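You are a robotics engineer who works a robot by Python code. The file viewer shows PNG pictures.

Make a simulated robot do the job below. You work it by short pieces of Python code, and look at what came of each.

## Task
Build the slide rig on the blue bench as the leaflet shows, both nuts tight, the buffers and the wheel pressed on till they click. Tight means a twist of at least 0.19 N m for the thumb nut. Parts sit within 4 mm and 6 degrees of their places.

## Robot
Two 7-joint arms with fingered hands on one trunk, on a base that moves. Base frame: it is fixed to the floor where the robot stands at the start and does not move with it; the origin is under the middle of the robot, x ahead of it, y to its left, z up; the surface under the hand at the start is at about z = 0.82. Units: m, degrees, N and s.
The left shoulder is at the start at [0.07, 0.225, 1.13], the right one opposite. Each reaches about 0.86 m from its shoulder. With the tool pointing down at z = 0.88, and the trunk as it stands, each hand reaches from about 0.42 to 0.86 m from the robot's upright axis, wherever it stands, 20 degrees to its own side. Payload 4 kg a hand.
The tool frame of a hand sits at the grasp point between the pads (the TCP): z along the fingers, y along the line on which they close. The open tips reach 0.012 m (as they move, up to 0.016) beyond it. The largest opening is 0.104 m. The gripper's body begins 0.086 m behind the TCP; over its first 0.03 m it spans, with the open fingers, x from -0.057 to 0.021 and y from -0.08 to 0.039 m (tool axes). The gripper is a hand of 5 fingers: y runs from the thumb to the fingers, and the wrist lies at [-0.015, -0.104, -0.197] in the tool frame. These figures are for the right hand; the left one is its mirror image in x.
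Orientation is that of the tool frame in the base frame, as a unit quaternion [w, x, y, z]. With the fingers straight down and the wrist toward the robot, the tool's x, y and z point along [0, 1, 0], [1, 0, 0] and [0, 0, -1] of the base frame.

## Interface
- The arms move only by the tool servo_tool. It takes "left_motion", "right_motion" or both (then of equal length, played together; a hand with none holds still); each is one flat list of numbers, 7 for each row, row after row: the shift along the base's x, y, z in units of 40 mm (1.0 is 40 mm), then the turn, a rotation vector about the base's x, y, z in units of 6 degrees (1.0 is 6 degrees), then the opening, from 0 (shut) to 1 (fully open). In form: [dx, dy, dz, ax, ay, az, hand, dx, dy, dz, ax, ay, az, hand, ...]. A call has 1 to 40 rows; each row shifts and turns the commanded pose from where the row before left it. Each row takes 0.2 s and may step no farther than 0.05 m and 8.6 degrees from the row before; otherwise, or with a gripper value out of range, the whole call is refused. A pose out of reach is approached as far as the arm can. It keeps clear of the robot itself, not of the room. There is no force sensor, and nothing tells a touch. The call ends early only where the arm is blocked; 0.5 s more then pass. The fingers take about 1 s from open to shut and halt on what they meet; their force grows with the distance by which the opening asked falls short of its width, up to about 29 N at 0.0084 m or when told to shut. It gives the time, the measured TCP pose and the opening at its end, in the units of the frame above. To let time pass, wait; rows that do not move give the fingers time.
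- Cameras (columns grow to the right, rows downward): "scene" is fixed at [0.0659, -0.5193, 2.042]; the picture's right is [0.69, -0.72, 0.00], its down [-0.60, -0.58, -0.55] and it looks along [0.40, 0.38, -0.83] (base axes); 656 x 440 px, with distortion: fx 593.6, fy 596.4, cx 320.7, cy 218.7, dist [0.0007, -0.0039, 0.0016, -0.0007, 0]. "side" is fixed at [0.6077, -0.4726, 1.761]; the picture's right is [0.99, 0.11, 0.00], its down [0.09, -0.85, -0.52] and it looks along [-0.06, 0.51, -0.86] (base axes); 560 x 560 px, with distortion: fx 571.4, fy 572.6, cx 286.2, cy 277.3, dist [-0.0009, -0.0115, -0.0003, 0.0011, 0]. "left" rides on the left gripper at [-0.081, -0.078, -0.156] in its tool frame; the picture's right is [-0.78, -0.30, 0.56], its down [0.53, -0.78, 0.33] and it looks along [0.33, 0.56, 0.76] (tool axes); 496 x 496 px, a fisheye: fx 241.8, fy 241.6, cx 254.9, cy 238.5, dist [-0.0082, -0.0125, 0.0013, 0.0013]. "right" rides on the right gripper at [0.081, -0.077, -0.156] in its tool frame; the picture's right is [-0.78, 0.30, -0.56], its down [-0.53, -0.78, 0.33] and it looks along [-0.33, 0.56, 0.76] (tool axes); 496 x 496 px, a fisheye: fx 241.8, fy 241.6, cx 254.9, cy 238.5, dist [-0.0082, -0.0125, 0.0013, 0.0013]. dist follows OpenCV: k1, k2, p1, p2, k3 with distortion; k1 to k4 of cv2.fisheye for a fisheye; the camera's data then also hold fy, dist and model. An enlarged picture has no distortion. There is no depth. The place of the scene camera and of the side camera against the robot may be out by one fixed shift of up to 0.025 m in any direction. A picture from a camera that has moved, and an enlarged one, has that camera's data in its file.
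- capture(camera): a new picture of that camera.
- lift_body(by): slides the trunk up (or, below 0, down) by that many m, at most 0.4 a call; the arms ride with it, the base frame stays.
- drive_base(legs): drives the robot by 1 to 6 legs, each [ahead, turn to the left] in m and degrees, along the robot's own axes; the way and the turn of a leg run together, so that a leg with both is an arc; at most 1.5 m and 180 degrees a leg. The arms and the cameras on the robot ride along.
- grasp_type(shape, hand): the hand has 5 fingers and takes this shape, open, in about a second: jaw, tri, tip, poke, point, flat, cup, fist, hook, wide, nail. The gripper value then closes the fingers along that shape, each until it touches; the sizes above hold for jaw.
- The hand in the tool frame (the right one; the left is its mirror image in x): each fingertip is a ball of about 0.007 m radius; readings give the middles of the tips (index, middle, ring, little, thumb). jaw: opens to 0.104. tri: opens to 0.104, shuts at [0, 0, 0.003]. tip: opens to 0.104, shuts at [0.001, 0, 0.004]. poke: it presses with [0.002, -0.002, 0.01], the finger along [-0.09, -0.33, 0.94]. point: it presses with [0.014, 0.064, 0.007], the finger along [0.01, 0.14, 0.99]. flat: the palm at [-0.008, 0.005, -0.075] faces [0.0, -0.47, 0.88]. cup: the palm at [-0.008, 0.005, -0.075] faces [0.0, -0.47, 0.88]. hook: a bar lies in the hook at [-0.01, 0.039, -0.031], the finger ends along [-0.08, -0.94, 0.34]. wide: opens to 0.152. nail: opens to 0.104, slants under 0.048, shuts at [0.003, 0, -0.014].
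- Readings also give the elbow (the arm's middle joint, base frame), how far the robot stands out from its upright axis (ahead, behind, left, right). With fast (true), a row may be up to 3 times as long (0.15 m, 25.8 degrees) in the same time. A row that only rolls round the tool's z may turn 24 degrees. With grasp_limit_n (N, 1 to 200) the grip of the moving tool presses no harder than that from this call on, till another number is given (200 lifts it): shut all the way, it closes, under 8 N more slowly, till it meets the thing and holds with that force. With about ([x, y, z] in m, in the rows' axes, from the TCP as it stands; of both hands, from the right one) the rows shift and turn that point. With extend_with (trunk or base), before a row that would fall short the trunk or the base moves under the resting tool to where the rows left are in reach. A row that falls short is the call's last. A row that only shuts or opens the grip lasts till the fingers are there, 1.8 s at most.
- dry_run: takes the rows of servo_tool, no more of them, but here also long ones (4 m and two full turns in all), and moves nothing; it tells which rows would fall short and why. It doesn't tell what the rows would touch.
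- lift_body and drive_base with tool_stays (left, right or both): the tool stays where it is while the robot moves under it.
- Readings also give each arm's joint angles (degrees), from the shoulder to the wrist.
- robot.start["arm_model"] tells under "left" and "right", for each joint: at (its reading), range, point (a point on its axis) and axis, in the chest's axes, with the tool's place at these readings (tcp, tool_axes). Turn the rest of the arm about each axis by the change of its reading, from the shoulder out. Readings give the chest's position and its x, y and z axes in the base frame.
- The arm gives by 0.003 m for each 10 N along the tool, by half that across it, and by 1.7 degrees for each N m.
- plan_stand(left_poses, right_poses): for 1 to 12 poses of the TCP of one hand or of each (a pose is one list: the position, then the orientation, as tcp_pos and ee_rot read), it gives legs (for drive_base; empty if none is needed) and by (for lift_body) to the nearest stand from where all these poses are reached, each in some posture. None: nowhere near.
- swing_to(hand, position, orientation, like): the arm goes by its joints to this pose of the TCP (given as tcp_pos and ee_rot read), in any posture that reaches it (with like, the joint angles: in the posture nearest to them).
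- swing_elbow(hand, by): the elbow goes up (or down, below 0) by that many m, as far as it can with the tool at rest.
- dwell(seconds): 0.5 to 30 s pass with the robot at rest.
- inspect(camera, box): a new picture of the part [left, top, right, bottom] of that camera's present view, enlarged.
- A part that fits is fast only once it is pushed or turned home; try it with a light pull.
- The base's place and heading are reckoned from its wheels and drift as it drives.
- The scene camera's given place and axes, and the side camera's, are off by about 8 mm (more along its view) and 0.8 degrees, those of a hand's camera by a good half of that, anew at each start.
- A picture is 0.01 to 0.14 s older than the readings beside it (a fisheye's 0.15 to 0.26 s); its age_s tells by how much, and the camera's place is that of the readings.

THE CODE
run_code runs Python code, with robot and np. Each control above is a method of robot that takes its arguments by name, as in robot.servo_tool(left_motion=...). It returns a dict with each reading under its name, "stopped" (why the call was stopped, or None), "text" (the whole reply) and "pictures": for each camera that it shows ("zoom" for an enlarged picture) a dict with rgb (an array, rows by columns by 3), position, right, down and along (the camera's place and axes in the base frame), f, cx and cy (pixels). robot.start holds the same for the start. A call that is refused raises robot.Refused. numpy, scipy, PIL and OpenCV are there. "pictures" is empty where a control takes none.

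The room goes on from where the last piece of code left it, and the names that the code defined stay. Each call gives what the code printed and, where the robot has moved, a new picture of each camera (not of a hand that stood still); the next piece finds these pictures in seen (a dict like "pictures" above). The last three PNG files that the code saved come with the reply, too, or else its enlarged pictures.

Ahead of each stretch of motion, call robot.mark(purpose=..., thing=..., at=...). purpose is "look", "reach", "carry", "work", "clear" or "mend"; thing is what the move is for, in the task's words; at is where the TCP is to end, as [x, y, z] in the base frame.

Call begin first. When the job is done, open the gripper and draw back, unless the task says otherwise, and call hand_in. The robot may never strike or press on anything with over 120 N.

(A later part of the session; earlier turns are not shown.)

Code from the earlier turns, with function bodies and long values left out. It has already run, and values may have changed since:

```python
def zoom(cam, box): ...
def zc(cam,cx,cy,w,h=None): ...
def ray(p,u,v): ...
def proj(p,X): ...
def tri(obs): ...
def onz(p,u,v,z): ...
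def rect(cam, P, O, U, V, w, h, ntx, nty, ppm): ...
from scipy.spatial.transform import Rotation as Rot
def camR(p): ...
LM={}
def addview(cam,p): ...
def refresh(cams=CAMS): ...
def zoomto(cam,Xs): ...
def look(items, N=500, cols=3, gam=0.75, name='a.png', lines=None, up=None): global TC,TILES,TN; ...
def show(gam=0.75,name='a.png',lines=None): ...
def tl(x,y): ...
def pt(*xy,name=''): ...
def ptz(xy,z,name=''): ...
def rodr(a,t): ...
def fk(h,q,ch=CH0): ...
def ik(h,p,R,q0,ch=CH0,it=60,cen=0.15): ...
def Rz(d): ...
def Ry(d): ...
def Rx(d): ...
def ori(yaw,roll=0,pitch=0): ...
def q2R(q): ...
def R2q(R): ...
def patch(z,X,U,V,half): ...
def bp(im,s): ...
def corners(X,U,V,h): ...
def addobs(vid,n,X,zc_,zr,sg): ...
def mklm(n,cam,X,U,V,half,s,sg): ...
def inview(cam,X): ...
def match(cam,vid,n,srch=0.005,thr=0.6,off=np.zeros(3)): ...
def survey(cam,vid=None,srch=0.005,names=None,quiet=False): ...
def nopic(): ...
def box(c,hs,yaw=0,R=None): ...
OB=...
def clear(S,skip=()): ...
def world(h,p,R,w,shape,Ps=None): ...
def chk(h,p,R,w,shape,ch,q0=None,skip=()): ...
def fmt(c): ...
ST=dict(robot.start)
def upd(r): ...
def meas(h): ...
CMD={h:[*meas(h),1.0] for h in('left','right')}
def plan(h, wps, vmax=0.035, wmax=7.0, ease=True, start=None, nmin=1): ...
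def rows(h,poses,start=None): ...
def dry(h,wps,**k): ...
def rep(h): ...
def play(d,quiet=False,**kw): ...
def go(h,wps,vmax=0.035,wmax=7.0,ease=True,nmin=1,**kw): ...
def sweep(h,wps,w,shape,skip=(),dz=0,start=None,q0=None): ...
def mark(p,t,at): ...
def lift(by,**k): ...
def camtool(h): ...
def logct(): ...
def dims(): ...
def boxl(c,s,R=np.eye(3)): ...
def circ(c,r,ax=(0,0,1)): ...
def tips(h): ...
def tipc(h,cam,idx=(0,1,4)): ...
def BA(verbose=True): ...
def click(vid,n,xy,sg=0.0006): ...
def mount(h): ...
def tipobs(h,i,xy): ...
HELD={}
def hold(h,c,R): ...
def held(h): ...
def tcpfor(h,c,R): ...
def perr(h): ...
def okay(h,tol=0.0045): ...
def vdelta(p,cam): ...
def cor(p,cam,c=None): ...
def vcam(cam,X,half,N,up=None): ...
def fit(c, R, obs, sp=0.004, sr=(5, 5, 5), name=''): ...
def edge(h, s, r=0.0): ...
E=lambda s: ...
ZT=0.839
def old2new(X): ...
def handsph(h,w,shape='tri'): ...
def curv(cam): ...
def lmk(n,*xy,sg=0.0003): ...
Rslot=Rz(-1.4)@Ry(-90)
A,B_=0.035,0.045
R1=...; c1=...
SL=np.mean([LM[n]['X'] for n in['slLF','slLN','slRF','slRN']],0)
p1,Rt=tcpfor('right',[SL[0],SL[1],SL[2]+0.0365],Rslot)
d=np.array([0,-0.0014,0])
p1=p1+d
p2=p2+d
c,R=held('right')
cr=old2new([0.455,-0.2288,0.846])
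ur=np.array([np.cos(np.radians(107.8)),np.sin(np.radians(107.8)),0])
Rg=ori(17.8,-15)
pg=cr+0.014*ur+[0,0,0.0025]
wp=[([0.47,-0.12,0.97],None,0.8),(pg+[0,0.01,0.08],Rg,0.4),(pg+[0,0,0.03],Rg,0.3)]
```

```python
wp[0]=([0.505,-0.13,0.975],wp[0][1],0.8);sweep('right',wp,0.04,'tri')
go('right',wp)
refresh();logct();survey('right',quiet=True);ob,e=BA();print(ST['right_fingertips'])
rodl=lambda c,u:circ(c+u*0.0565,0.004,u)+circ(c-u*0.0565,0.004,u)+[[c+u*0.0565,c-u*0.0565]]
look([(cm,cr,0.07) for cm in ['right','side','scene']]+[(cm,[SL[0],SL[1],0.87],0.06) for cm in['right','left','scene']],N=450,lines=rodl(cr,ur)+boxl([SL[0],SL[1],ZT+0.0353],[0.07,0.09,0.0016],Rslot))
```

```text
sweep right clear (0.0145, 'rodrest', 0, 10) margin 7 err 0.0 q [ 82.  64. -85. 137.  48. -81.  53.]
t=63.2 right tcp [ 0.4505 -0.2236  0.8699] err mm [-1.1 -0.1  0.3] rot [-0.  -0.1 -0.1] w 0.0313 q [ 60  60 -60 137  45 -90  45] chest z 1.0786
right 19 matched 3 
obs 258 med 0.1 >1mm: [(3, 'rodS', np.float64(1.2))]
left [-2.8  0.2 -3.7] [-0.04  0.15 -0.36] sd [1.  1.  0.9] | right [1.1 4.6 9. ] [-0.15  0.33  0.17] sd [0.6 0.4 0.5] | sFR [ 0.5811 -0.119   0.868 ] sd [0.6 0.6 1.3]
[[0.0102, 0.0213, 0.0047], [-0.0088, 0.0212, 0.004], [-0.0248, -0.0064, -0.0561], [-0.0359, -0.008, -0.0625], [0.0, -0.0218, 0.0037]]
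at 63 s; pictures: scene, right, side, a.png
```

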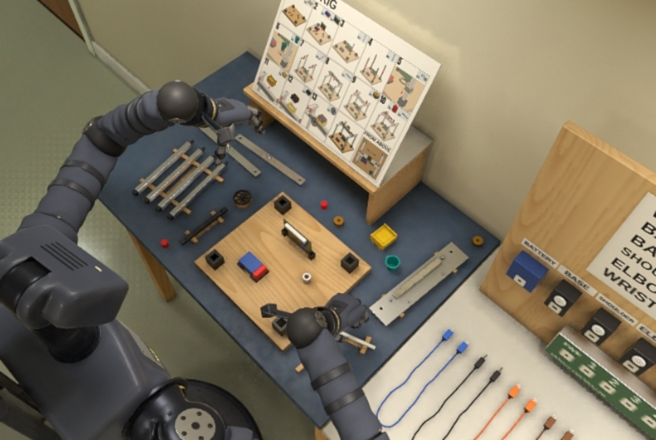

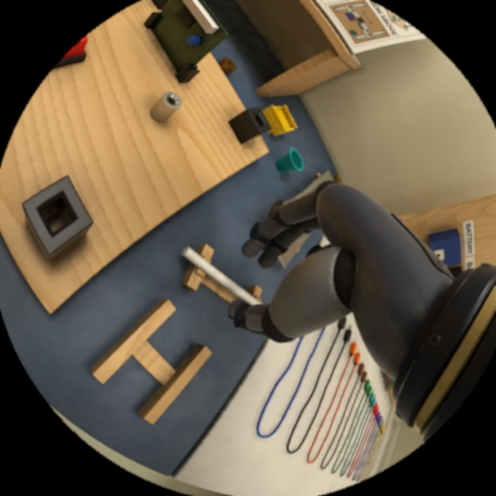

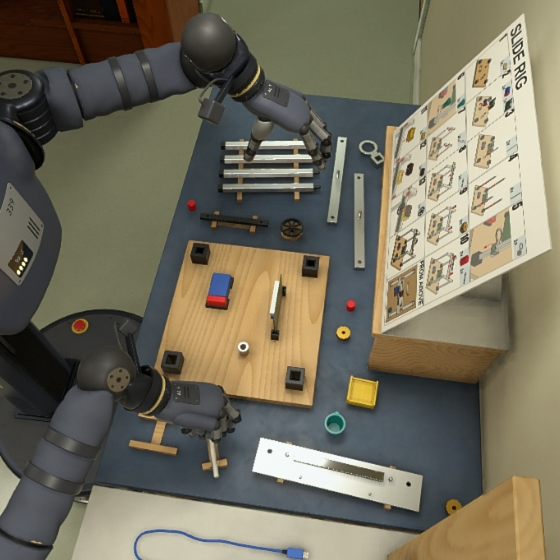

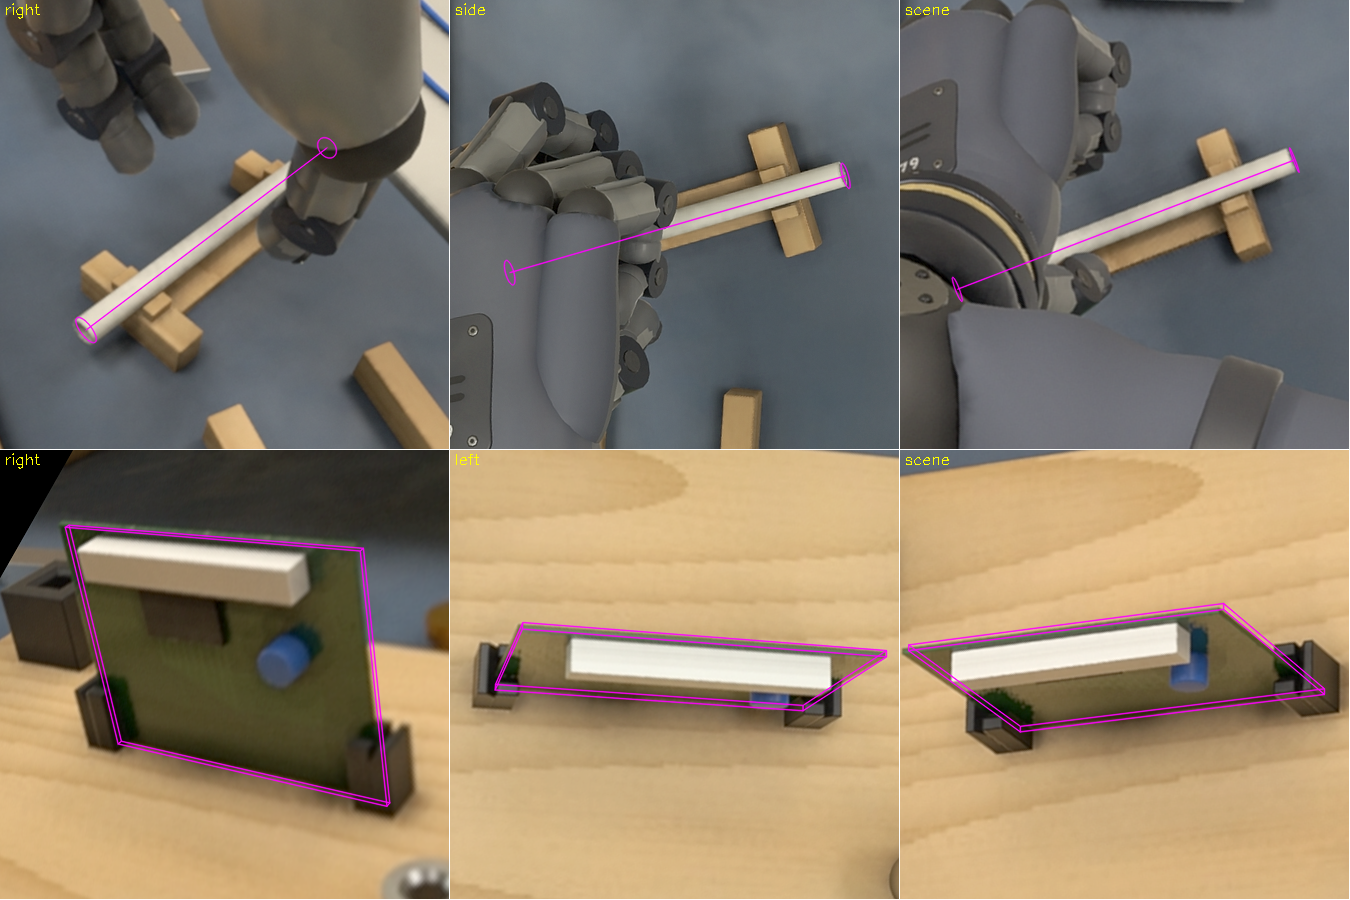

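```python
pg=pg+[0.0008,0.0005,0]
go('right',[(pg,Rg,0.3)],vmax=0.01);okay('right',0.003)
go('right',[(None,None,0.0)],grasp_limit_n=16);print(ST['right_fingertips'])
Rrod=np.array([np.cross([0,0,1],ur),[0,0,1],ur]).T;print(np.linalg.det(Rrod))
hold('right',cr,Rrod)
mark('carry','white rod',[0.485,-0.075,0.91])
go('right',[(pg+[0,0,0.035],None,None)],vmax=0.012);print(ST['right_fingertips'])
refresh();c,R=held('right')
look([(cm,c,0.07) for cm in ['right','side','scene']],N=450,lines=rodl(c,R[:,2]))
```

```text
t=64.5 right tcp [ 0.451  -0.2235  0.8378] err mm [-1.4 -0.5 -1.8] rot [-0.  -0.1 -0.1] w 0.0289 q [ 56  61 -63 137  39 -86  46] chest z 1.0786
t=66.4 right tcp [ 0.4511 -0.2234  0.838 ] err mm [-1.3 -0.4 -1.6] rot [-0.  -0.1 -0.1] w 0.0002 q [ 56  60 -63 137  39 -86  46] chest z 1.0786
[[0.0085, 0.0028, 0.0032], [-0.0095, 0.0085, 0.0042], [-0.0253, -0.0069, -0.0613], [-0.0363, -0.0078, -0.0669], [-0.0007, -0.0102, 0.0039]]
0.9999999999999999
t=67.8 right tcp [ 0.452  -0.2243  0.8738] err mm [-0.4 -1.3 -0.8] rot [-0.  -0.1 -0.1] w 0.0002 q [ 61  61 -60 137  46 -90  45] chest z 1.0791
[[0.0104, 0.0, 0.0045], [-0.0077, 0.0071, 0.003], [-0.0246, -0.0042, -0.0654], [-0.0374, -0.0059, -0.0701], [-0.0012, -0.0111, 0.0037]]
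at 68 s; pictures: scene, right, side, a.png
```

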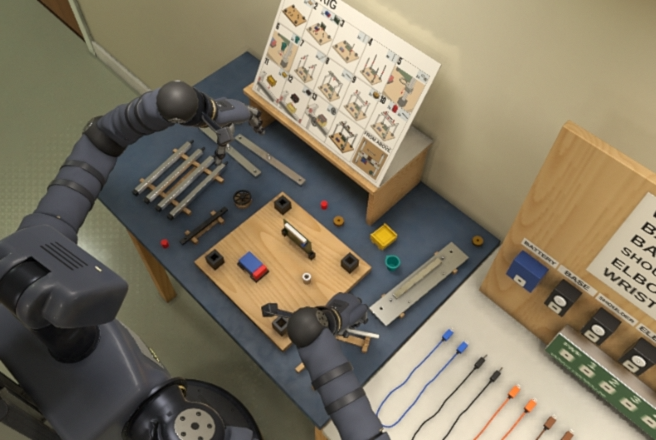

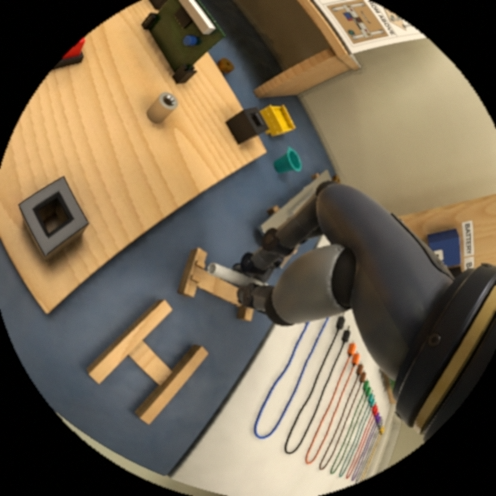

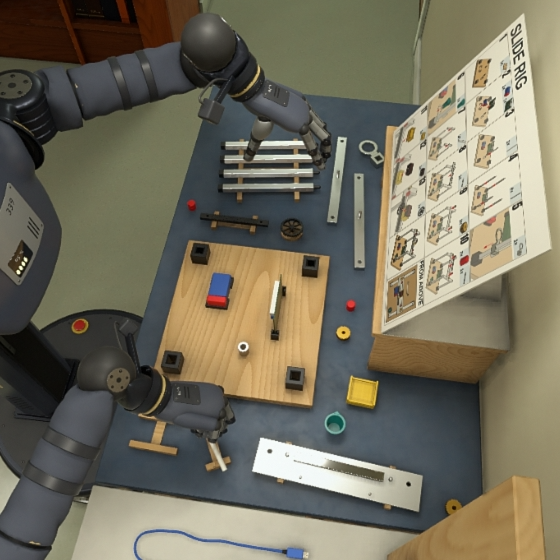

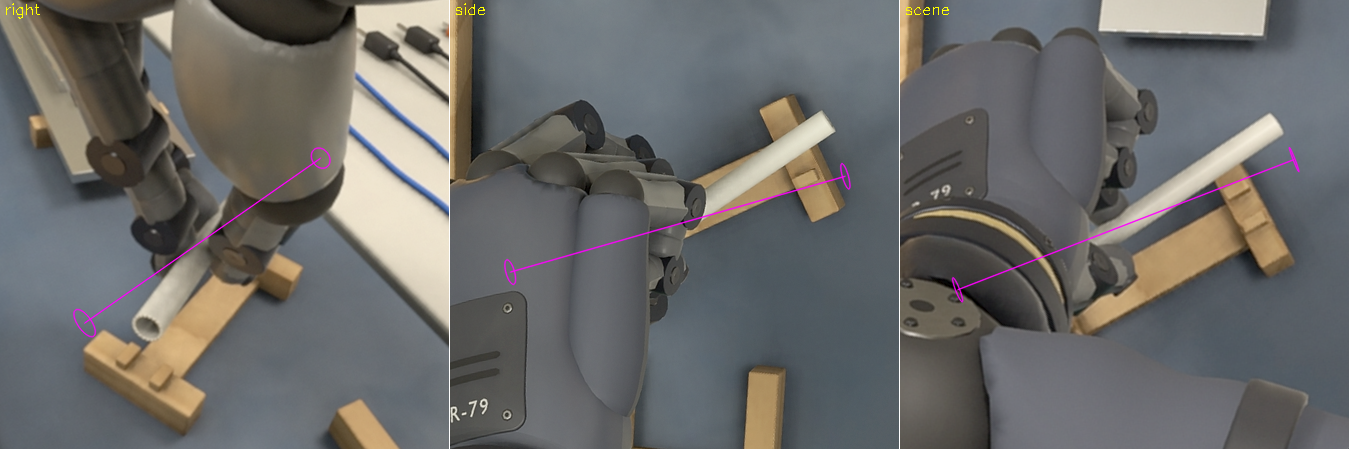

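```python
Lr=0.0565;ax=((0,0,-Lr),(0,0,Lr))
c1,R1=fit(c,R,[((149,326),(0,0,Lr)),((827,121),(0,0,-Lr)),((1277,124),(0,0,-Lr)),((720,189),*ax),((1130,216),*ax),((176,283),*ax)],sp=0.01,sr=(15,15,15))
hold('right',c1,R1);print(HELD['right'][0],HELD['right'][1][:,2])
def upright(h,axis_tool,az):
    # tool orientation that makes the held axis vertical, tool z at azimuth az
    a=axis_tool/np.linalg.norm(axis_tool);zt=np.array([0,0,1.]);e1=zt-a*(zt@a);e1/=np.linalg.norm(e1);e2=np.cross(a,e1)
    return Rz(az)@np.array([e1,e2,a])
Rt=upright('right',HELD['right'][1][:,2],90);print(Rt)
RS=LM['rodS']['X'];p1=np.array([RS[0],RS[1],RS[2]+Lr+0.012])-Rt@HELD['right'][0];p2=np.array([RS[0],RS[1],ZT+Lr])-Rt@HELD['right'][0];print(p1,p2)
def slerp(Ra,Rb,t): return Rot.from_rotvec(t*Rot.from_matrix(Rb@Ra.T).as_rotvec()).as_matrix()@Ra
wp=[([0.46,-0.2,0.92],slerp(CMD['right'][1],Rt,0.15),None),([0.48,-0.11,0.965],slerp(CMD['right'][1],Rt,0.8),None),(p1+[0,-0.003,0.012],Rt,None),(p1,Rt,None)]
sweep('right',wp+[(p2,Rt,None)],0.008,'tri');dry('right',wp+[(p2,Rt,None)]);show(lines=rodl(c1,R1[:,2]))
```

```text
fit [ 0.4569 -0.2377  0.8723] shift [ 1.  -0.8  0.2] rot [ 9.9  3.2 17.4] sd [0.2 0.2 0.5] [ 6.7 13.4  1.4] res [ 0.7  0.5  0.2  0.5 -0.1 -0.1  0.4  0.6  0.2  0.9  0.8  0.3]
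[-0.0142 -0.0002  0.0062] [ 0.8599 -0.2972 -0.415 ]
[[ 0.3267  0.9451  0.    ]
 [ 0.3922 -0.1356  0.9098]
 [ 0.8599 -0.2972 -0.415 ]]
[ 0.4902 -0.0748  0.9462] [ 0.4902 -0.0748  0.9102]
sweep right clear (0.0261, 'pcb', 0, 10) margin 9 err 0.0 q [ 49.  59. -56. 126.  58. -41. 106.]
7 every row is in reach
right fingertips at the last pose, as now bent (base frame): [[0.493, -0.067, 0.917], [0.493, -0.076, 0.9], [0.478, -0.144, 0.917], [0.472, -0.152, 0.909], [0.479, -0.07, 0.911]]
at 68 s; pictures: scene, side, a.png
```

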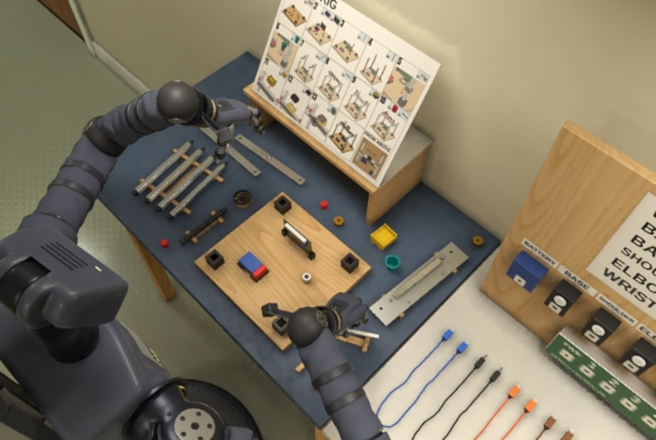

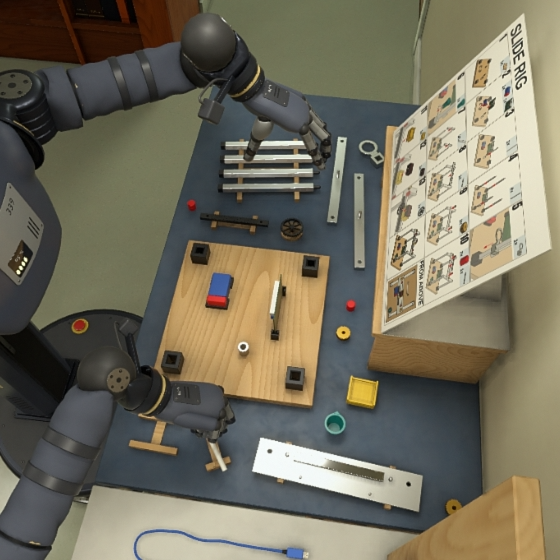

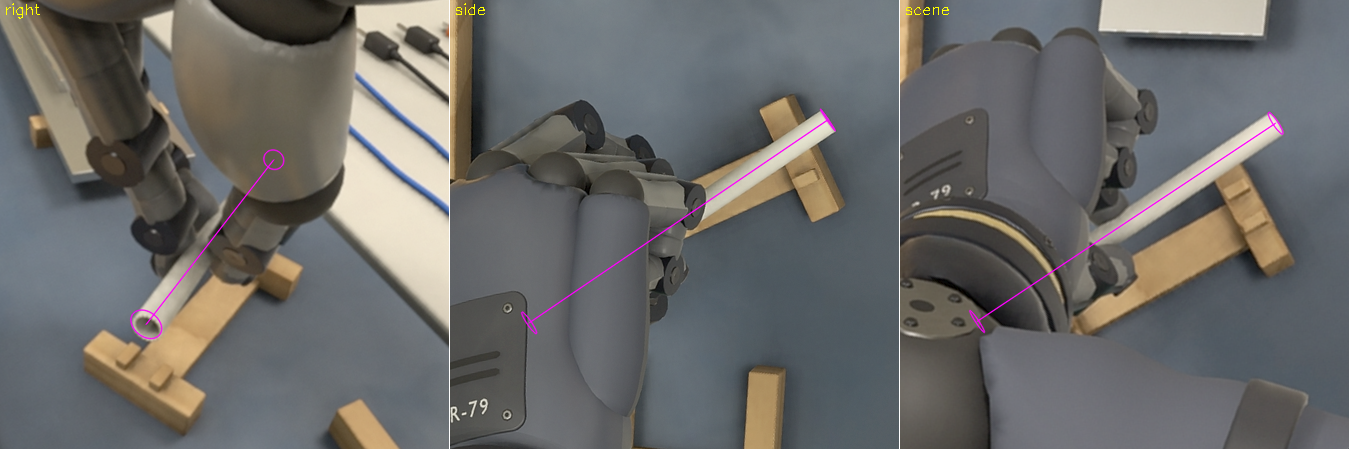

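```python
go('right',wp,vmax=0.028,wmax=6)
refresh();logct();survey('right',quiet=True);ob,e=BA();c,R=held('right');print(ST['right_fingertips'])
look([(cm,c-[0,0,0.01],0.075) for cm in ['right','left','side','scene']],N=600,cols=2,lines=rodl(c,R[:,2]))
```

```text
t=71.5 right tcp [ 0.4904 -0.0742  0.9455] err mm [ 0.2  0.6 -0.7] rot [ 0.2  0.2 -0.2] w 0.0002 q [ 40  53 -38 128  62 -54 100] chest z 1.0803
right 20 matched 13 
obs 271 med 0.1 >1mm: [(3, 'rodS', np.float64(1.2))]
left [-2.2  0.6 -3.1] [-0.    0.16 -0.36] sd [0.9 0.9 0.8] | right [0.5 4.5 9.2] [-0.2   0.35  0.17] sd [0.5 0.4 0.5] | sFR [ 0.5809 -0.119   0.8677] sd [0.6 0.6 1.2]
[[0.0103, 0.0018, 0.0041], [-0.0094, 0.0066, 0.0029], [-0.0246, -0.0042, -0.0654], [-0.0374, -0.0059, -0.0701], [0.0006, -0.0102, 0.0032]]
at 72 s; pictures: scene, right, side, a.png
```

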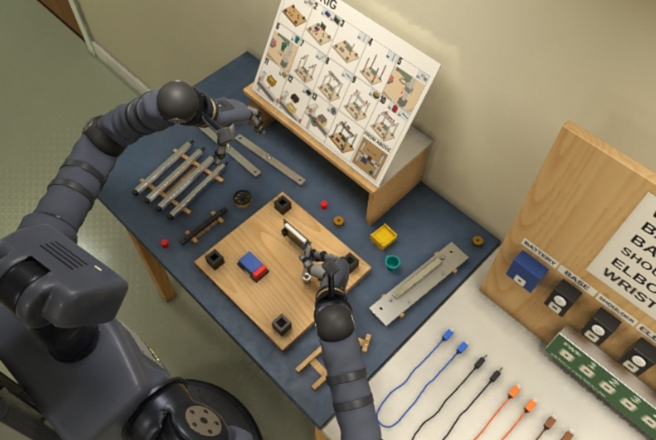

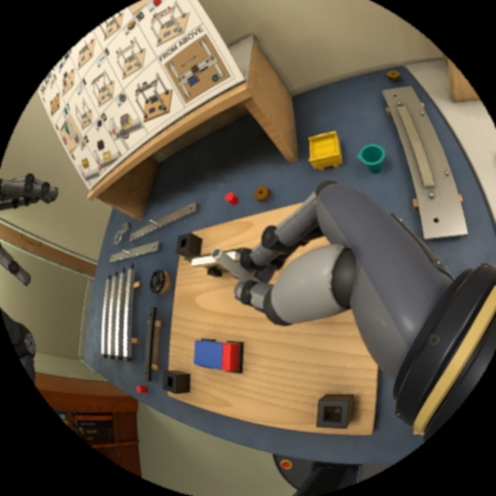

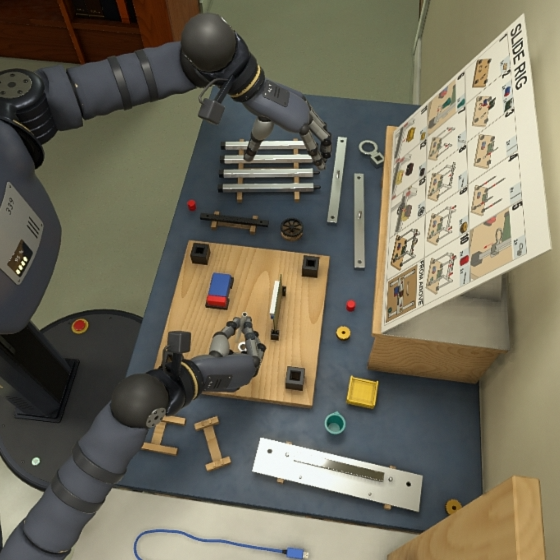

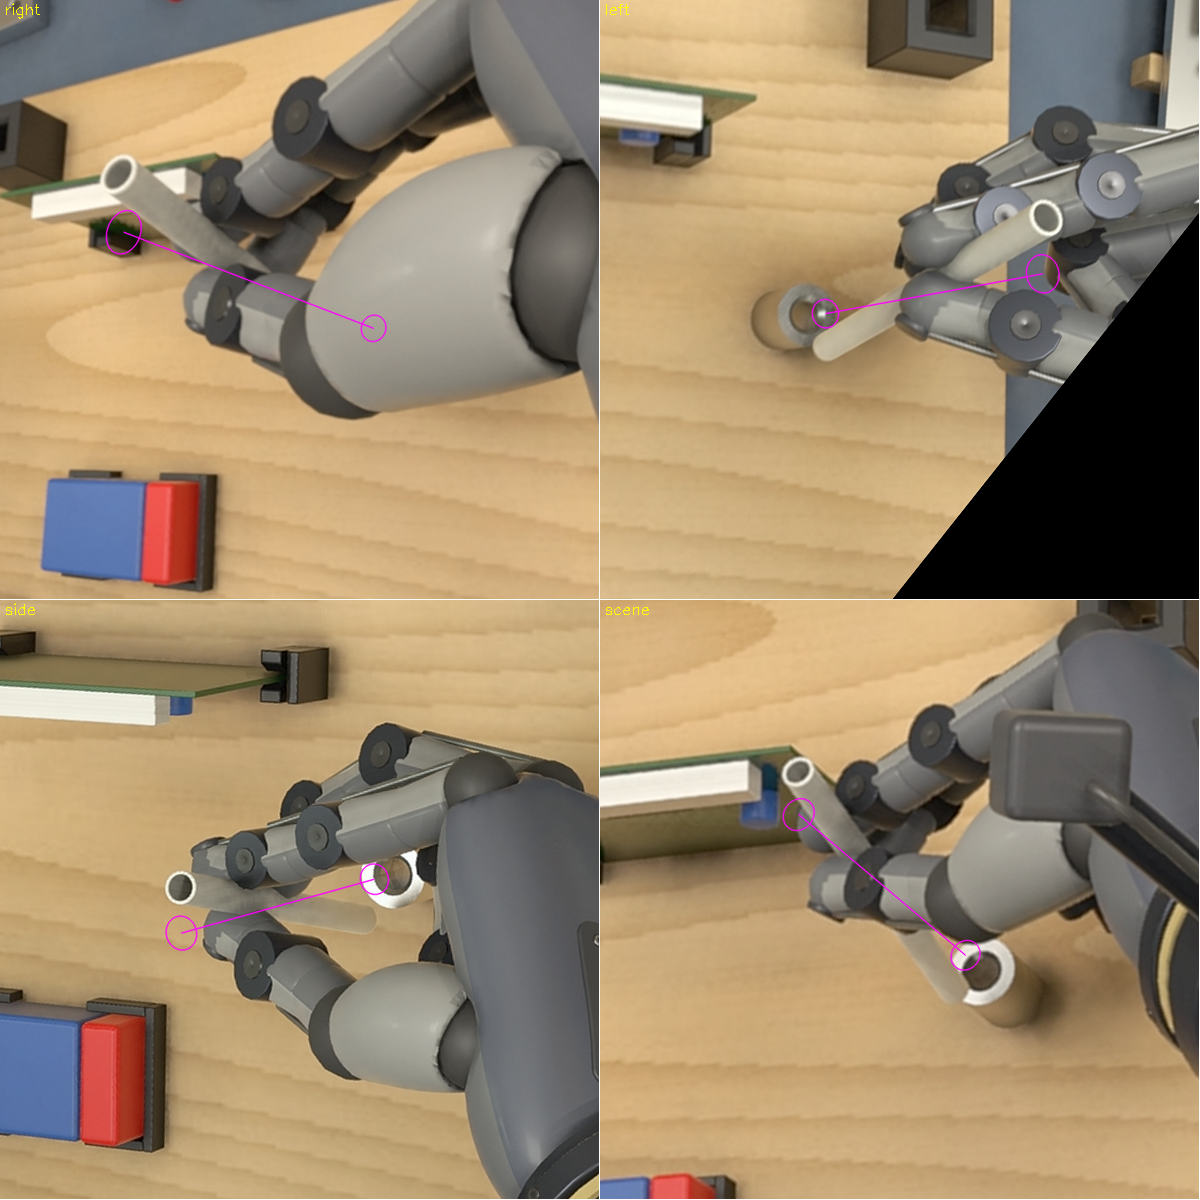

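```python
top=pt((120,175),(1045,218),(180,887),(798,772),name='top')
c1,R1=fit(c,R,[((120,175),(0,0,Lr)),((1045,218),(0,0,Lr)),((180,887),(0,0,Lr)),((798,772),(0,0,Lr)),((828,346),(0,0,-Lr)),((363,920),(0,0,-Lr)),((952,989),(0,0,-Lr)),((245,262),*ax)],sp=0.01,sr=(15,15,15))
def rodaim(z):
    a=held('right')[1][:,2];v=np.cross(a,[0,0,1.]);Rt=Rot.from_rotvec(v/np.linalg.norm(v)*np.arcsin(np.linalg.norm(v))).as_matrix()@CMD['right'][1]
    return np.array([RS[0],RS[1],z+Lr])-Rt@HELD['right'][0],Rt
hold('right',c1,R1);RS=LM['rodS']['X'];print(RS,HELD['right'][1][:,2])
p1,Rt=rodaim(RS[2]+0.004)
go('right',[(p1,Rt,None)],vmax=0.004,wmax=3)
refresh();c,R=held('right');print(ST['right_fingertips'])
look([(cm,c+[0,0,Lr],0.02) for cm in ['left','side','scene']]+[(cm,RS,0.02) for cm in ['left','side','scene']],N=400,cols=3,lines=rodl(c,R[:,2]))
```

```text
top [ 0.4962 -0.0747  0.9889] err [0.6 0.7 0.2 0.4]
 fit [ 0.4858 -0.0741  0.934 ] shift [0.4 0.6 2.5] rot [ 0.9 10.6 -0. ] sd [0.1 0.1 0.2] [ 1.4  0.2 14.9] res [ 0.6 -0.3  0.  -0.6 -0.4  0.1 -0.1  0.2  0.1  0.6  0.1  0.3 -0.6  0.7 -0.3  0.5 -0.1 -0.1  0.2 -0.8 -0.2  0.9]
[ 0.4853 -0.0748  0.8626] [ 0.8994 -0.1159 -0.4215]
t=73.0 right tcp [ 0.4859 -0.075   0.9352] err mm [-1.5  0.3 -0.8] rot [-0.1  0.3 -0. ] w 0.0002 q [ 33  54 -37 131  50 -46  98] chest z 1.0803
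[[0.0103, 0.0018, 0.0041], [-0.0094, 0.0066, 0.0029], [-0.0246, -0.0042, -0.0654], [-0.0374, -0.0059, -0.0701], [-0.0002, -0.0094, 0.0028]]
at 73 s; pictures: scene, right, side, a.png
```

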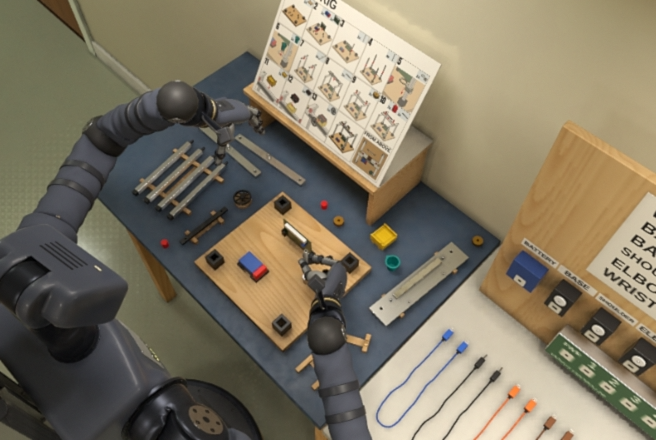

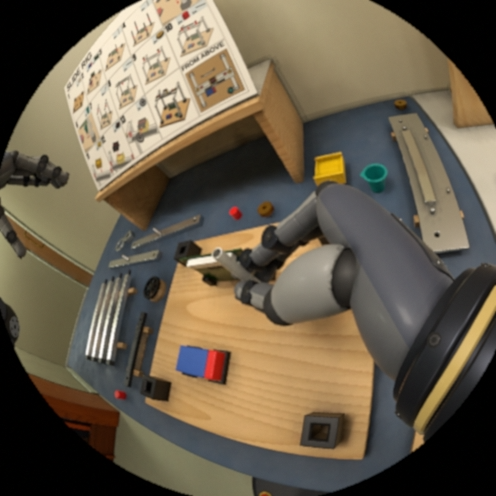

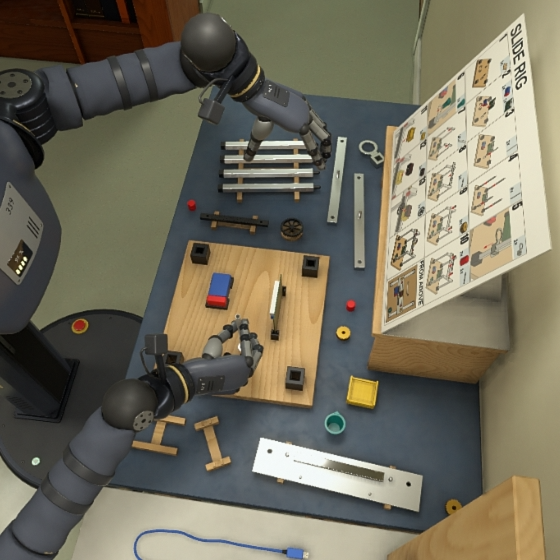

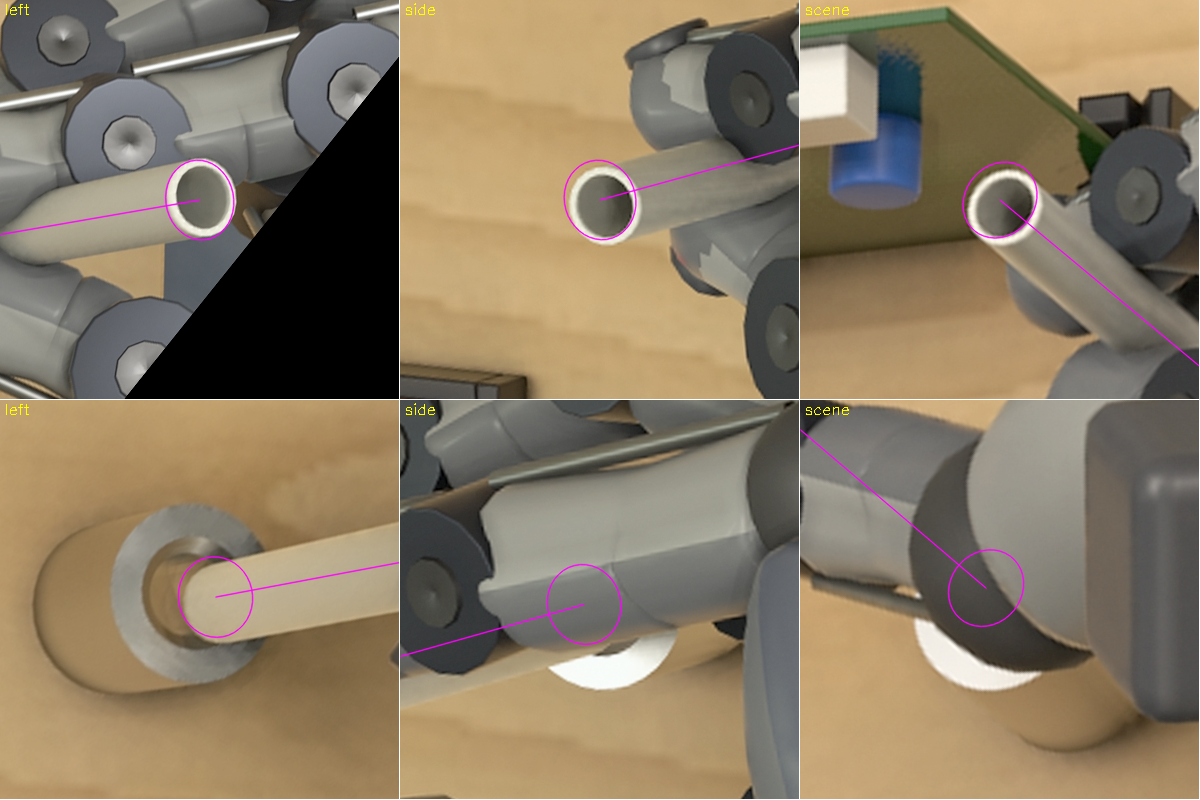

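```python
p1=p1+[0.001,0.0006,0];p2=p1.copy();p2[2]+=ZT+0.0005-(RS[2]+0.004);mark('carry','white rod',p2)
go('right',[(p1-[0,0,0.002],None,None),(p1-[0,0,0.013],None,None)],vmax=0.003,ease=False);okay('right',0.004)
go('right',[(p2,None,None)],vmax=0.005,ease=False)
refresh();c,R=held('right');print(ST['right_fingertips'])
look([(cm,[RS[0],RS[1],0.90],0.06) for cm in ['left','side','scene']],N=450,cols=3,lines=rodl(np.array([RS[0],RS[1],ZT+Lr]),np.array([0,0,1.])))
```

```text
t=74.3 right tcp [ 0.4877 -0.0747  0.9283] err mm [-0.7 -0.   5.3] rot [ 0.3 -0.1  0.1] w 0.0002 q [ 32  54 -38 130  49 -44  98] chest z 1.0799
Traceback (most recent call last):
  File "code58", line 3, in <module>
    go('right',[(p1-[0,0,0.002],None,None),(p1-[0,0,0.013],None,None)],vmax=0.003,ease=False);okay('right',0.004)
                                                                                              ~~~~^^^^^^^^^^^^^^^
  File "code28", line 5, in okay
    if np.linalg.norm(e)>tol: raise RuntimeError(f'{h} off by {e}')
                              ^^^^^^^^^^^^^^^^^^^^^^^^^^^^^^^^^^^^^
RuntimeError: right off by [-0.0007 -0.      0.0053]
at 74 s; pictures: scene, right, side
```

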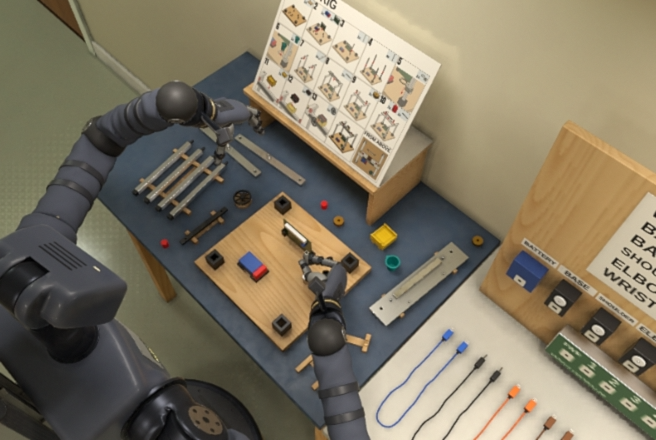

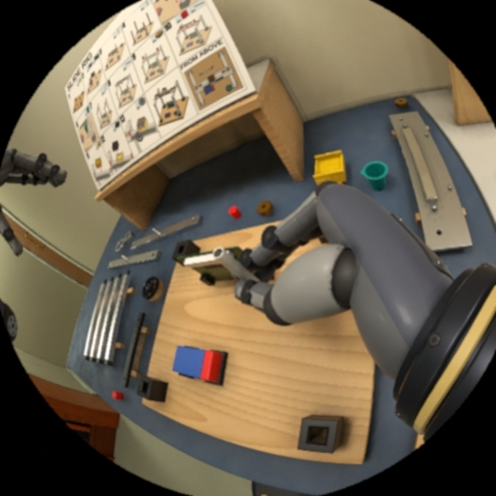

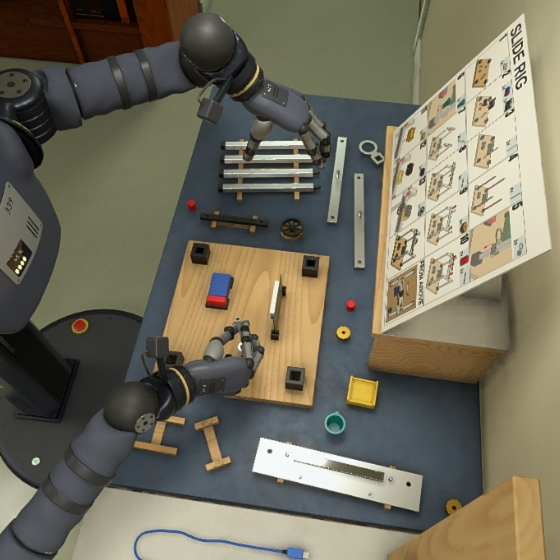

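```python
refresh();survey('left',quiet=True);ob,e=BA();c,R=held('right');print(ST['right_fingertips'])
cc=np.array([RS[0],RS[1],RS[2]+Lr])
look([(cm,cc+[0,0,Lr],0.02) for cm in ['left','side','scene']]+[(cm,RS,0.02) for cm in ['left','side','scene']],N=400,cols=3,lines=[[cc-[0,0,Lr],cc+[0,0,Lr]]])
```

```text
left 21 matched 17 
obs 288 med 0.09 >1mm: [(3, 'rodS', np.float64(1.2))]
left [-2.   0.8 -3.3] [ 0.    0.15 -0.37] sd [0.8 0.9 0.8] | right [0.5 4.5 9.2] [-0.2   0.35  0.17] sd [0.5 0.4 0.5] | sFR [ 0.5809 -0.119   0.8677] sd [0.6 0.6 1.2]
[[0.0103, 0.0018, 0.0041], [-0.0094, 0.0066, 0.0029], [-0.0246, -0.0042, -0.0654], [-0.0374, -0.0059, -0.0701], [0.0015, -0.0111, 0.0032]]
at 74 s; pictures: a.png
```

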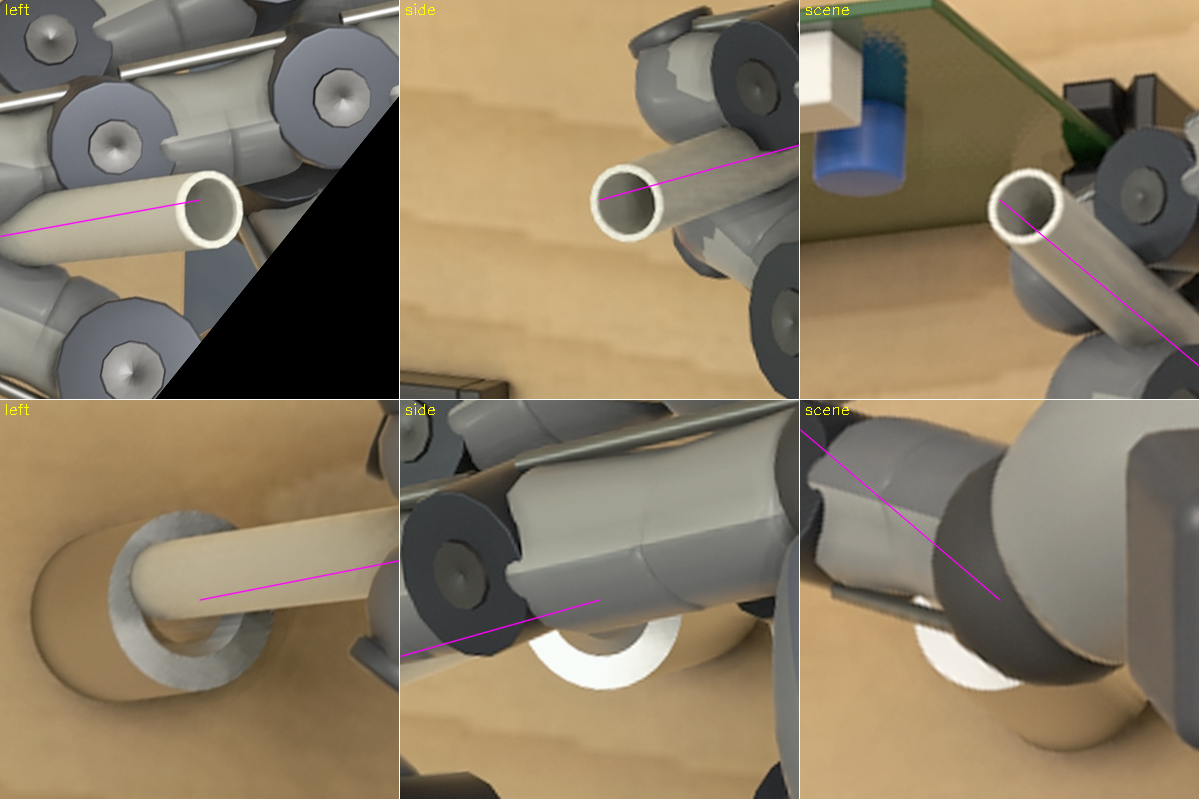

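```python
mark('mend','white rod',p2)
p1=p1+[-0.0012,-0.0012,-0.002]
go('right',[(CMD['right'][0]+[0,0,0.009],None,None),(p1,None,None)],vmax=0.004,ease=False)
refresh();print(ST['right_fingertips'])
look([(cm,cc+[0,0,Lr],0.012) for cm in ['left','side','scene']]+[(cm,RS,0.012) for cm in ['left','side','scene']],N=400,cols=3,lines=[[cc-[0,0,Lr],cc+[0,0,Lr]]])
```

```text
t=75.4 right tcp [ 0.4864 -0.0746  0.9328] err mm [-0.8  1.3 -1.2] rot [ 0.   0.4 -0.1] w 0.0002 q [ 33  54 -37 131  50 -46  98] chest z 1.0821
[[0.0074, 0.003, 0.0044], [-0.0094, 0.0085, 0.0033], [-0.0246, -0.0042, -0.0654], [-0.0374, -0.0059, -0.0701], [-0.0003, -0.0093, 0.0027]]
at 75 s; pictures: scene, right, side, a.png
```

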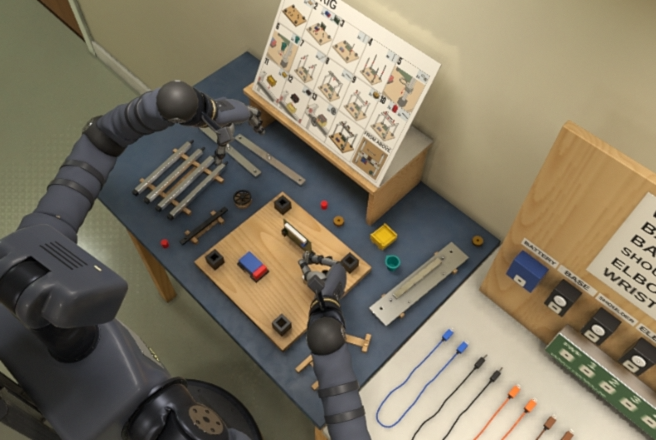

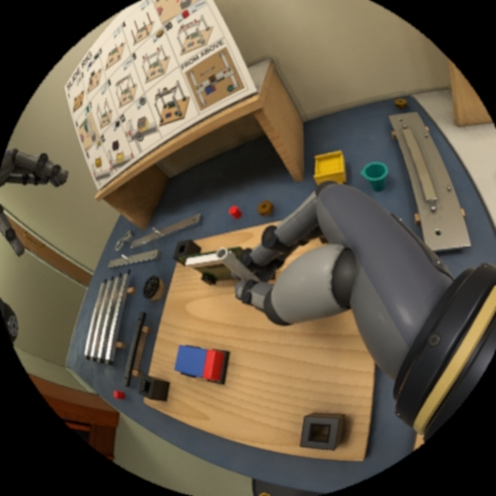

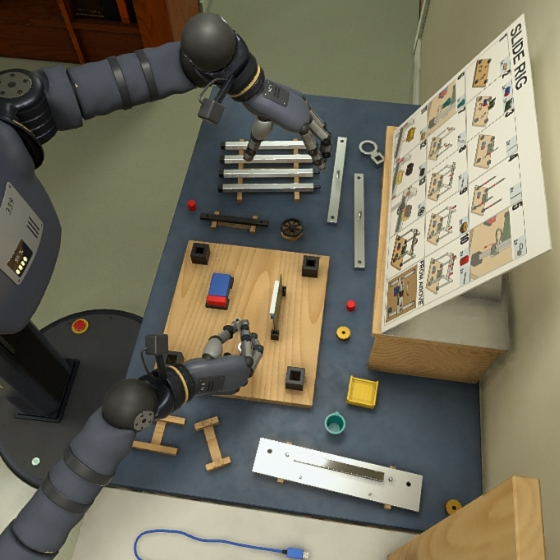

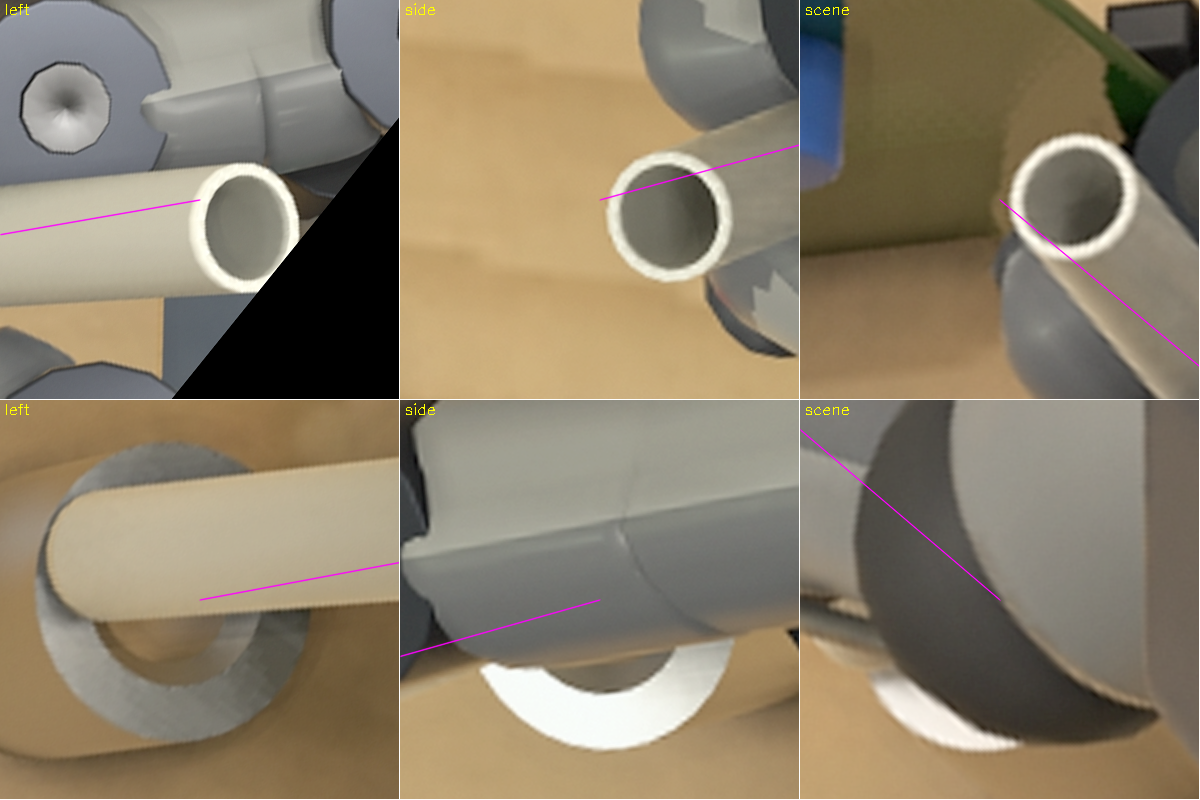

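```python
c,R=held('right')
c1,R1=fit(c,R,[((245+28,228+9),(0,0,Lr)),((670,217),(0,0,Lr)),((1073,196),(0,0,Lr)),((134,564),(0,0,-Lr))],sp=0.01,sr=(15,15,15))
print('bottom',c1-R1[:,2]*Lr-RS,'axis',R1[:,2])
hold('right',c1,R1);p1,Rt=rodaim(RS[2]+0.0012)
go('right',[(p1,Rt,None)],vmax=0.004,wmax=2.5)
refresh();print(ST['right_fingertips'])
look([(cm,cc+[0,0,Lr],0.012) for cm in ['left','side','scene']]+[(cm,RS,0.012) for cm in ['left','side','scene']],N=400,cols=3,lines=[[cc-[0,0,Lr],cc+[0,0,Lr]]])
```

```text
fit [ 0.4857 -0.075   0.9198] shift [ 0.6  0.4 -1.3] rot [ 4.9 -1.6 -0. ] sd [0.2 0.2 0.4] [ 0.3  0.7 15. ] res [ 0.9 -0.   0.1 -0.4 -0.   0.  -0.5  0.1 -0.2 -0.  -0.   0. ]
bottom [0.0019 0.0046 0.0009] axis [-0.027 -0.085  0.996]
t=76.7 right tcp [ 0.4862 -0.0743  0.9337] err mm [-1.   0.2 -0.7] rot [0.  0.2 0.2] w 0.0002 q [ 39  53 -40 131  52 -53  98] chest z 1.0794
[[0.0095, 0.0036, 0.0047], [-0.0093, 0.0086, 0.0034], [-0.0246, -0.0042, -0.0654], [-0.0374, -0.0059, -0.0701], [0.0003, -0.0077, 0.0023]]
at 77 s; pictures: scene, right, side, a.png
```

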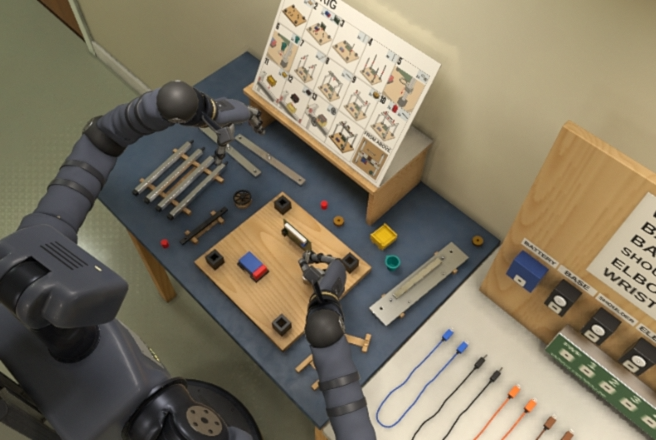

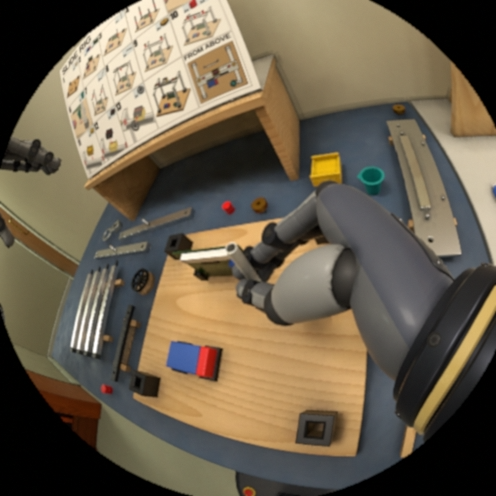

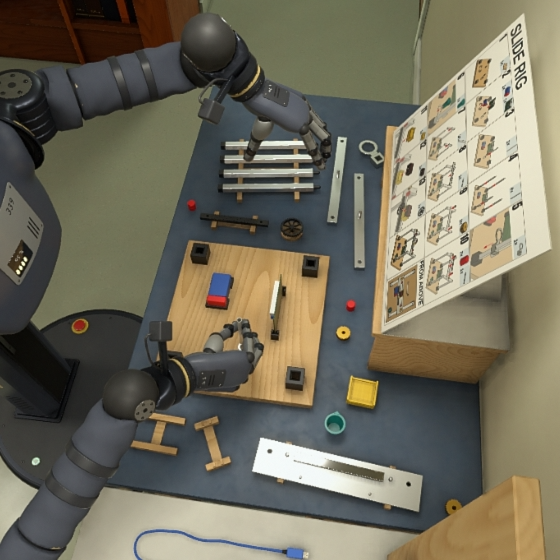

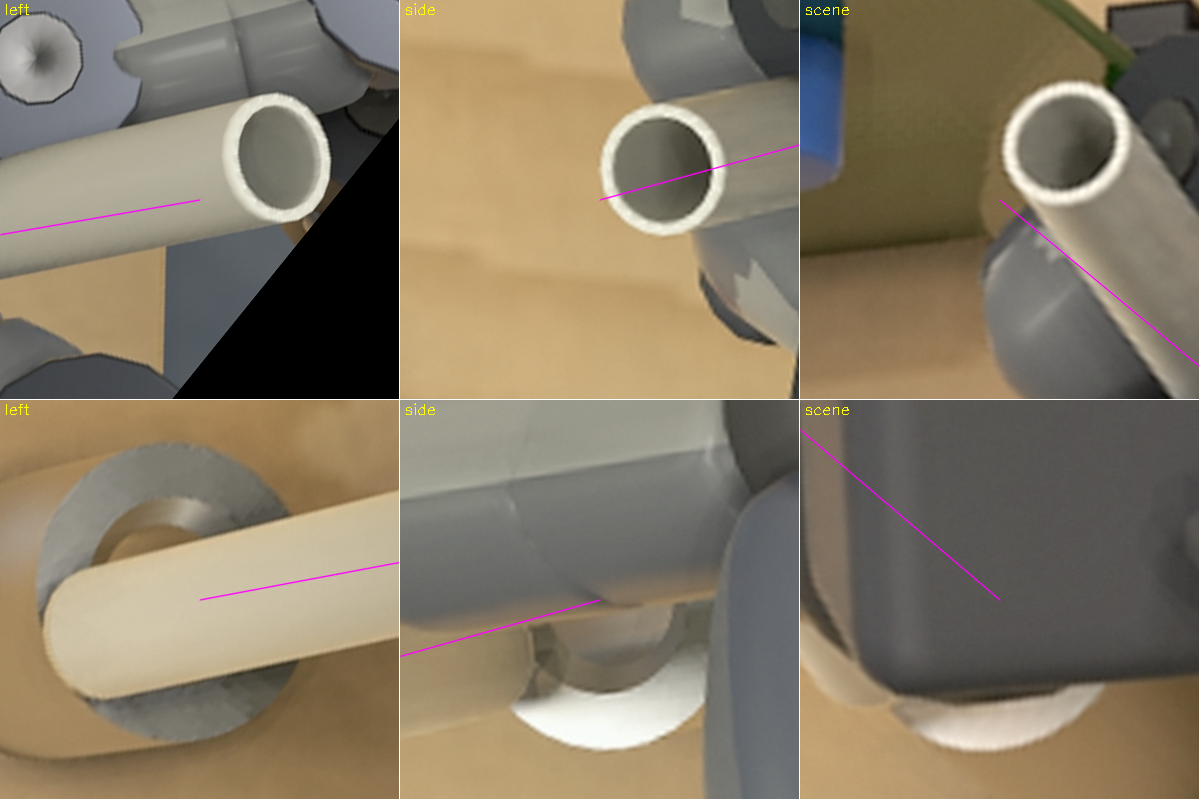

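```python
c,R=held('right')
top=pt((276+28,158+9),(663,169),(1066,143));bot=pt((104+28,632+9),(478,648));print(np.linalg.norm(top-bot),bot-RS)
def rodhold(top,bot):
    global Lr
    a=(top-bot)/np.linalg.norm(top-bot);e1=np.cross([0,1,0],a);e1/=np.linalg.norm(e1);Lr=np.linalg.norm(top-bot)/2
    hold('right',(top+bot)/2,np.array([e1,np.cross(a,e1),a]).T);print('axis in tool',HELD['right'][1][:,2],HELD['right'][0])
rodhold(top,bot);p1,Rt=rodaim(RS[2]+0.002)
go('right',[(p1,Rt,None)],vmax=0.004,wmax=3,grasp_limit_n=5)
refresh();print(ST['right_fingertips'])
look([(cm,cc+[0,0,Lr],0.016) for cm in ['left','side','scene']]+[(cm,RS,0.016) for cm in ['left','side','scene']],N=400,cols=3,lines=[[cc-[0,0,Lr],cc+[0,0,Lr]]])
```

```text
[ 0.4875 -0.0803  0.9783] err [0.2 0.3 0.2]
 [ 0.4824 -0.0687  0.8668] err [0.1 0.1]
0.11224908386561366 [-0.0029  0.0061  0.0042]
axis in tool [ 0.81   -0.0701 -0.5822] [-0.0106 -0.0007  0.0058]
t=77.9 right tcp [ 0.4856 -0.0725  0.9322] err mm [-1.4  1.1 -0.4] rot [ 0.1  0.2 -0.2] w 0.0002 q [ 41  52 -42 132  47 -58  98] chest z 1.0794
[[0.0076, 0.0012, 0.0033], [-0.008, 0.0089, 0.0042], [-0.0258, -0.0053, -0.0631], [-0.0357, -0.0054, -0.0685], [-0.0008, -0.0115, 0.0042]]
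at 78 s; pictures: scene, right, side, a.png
```

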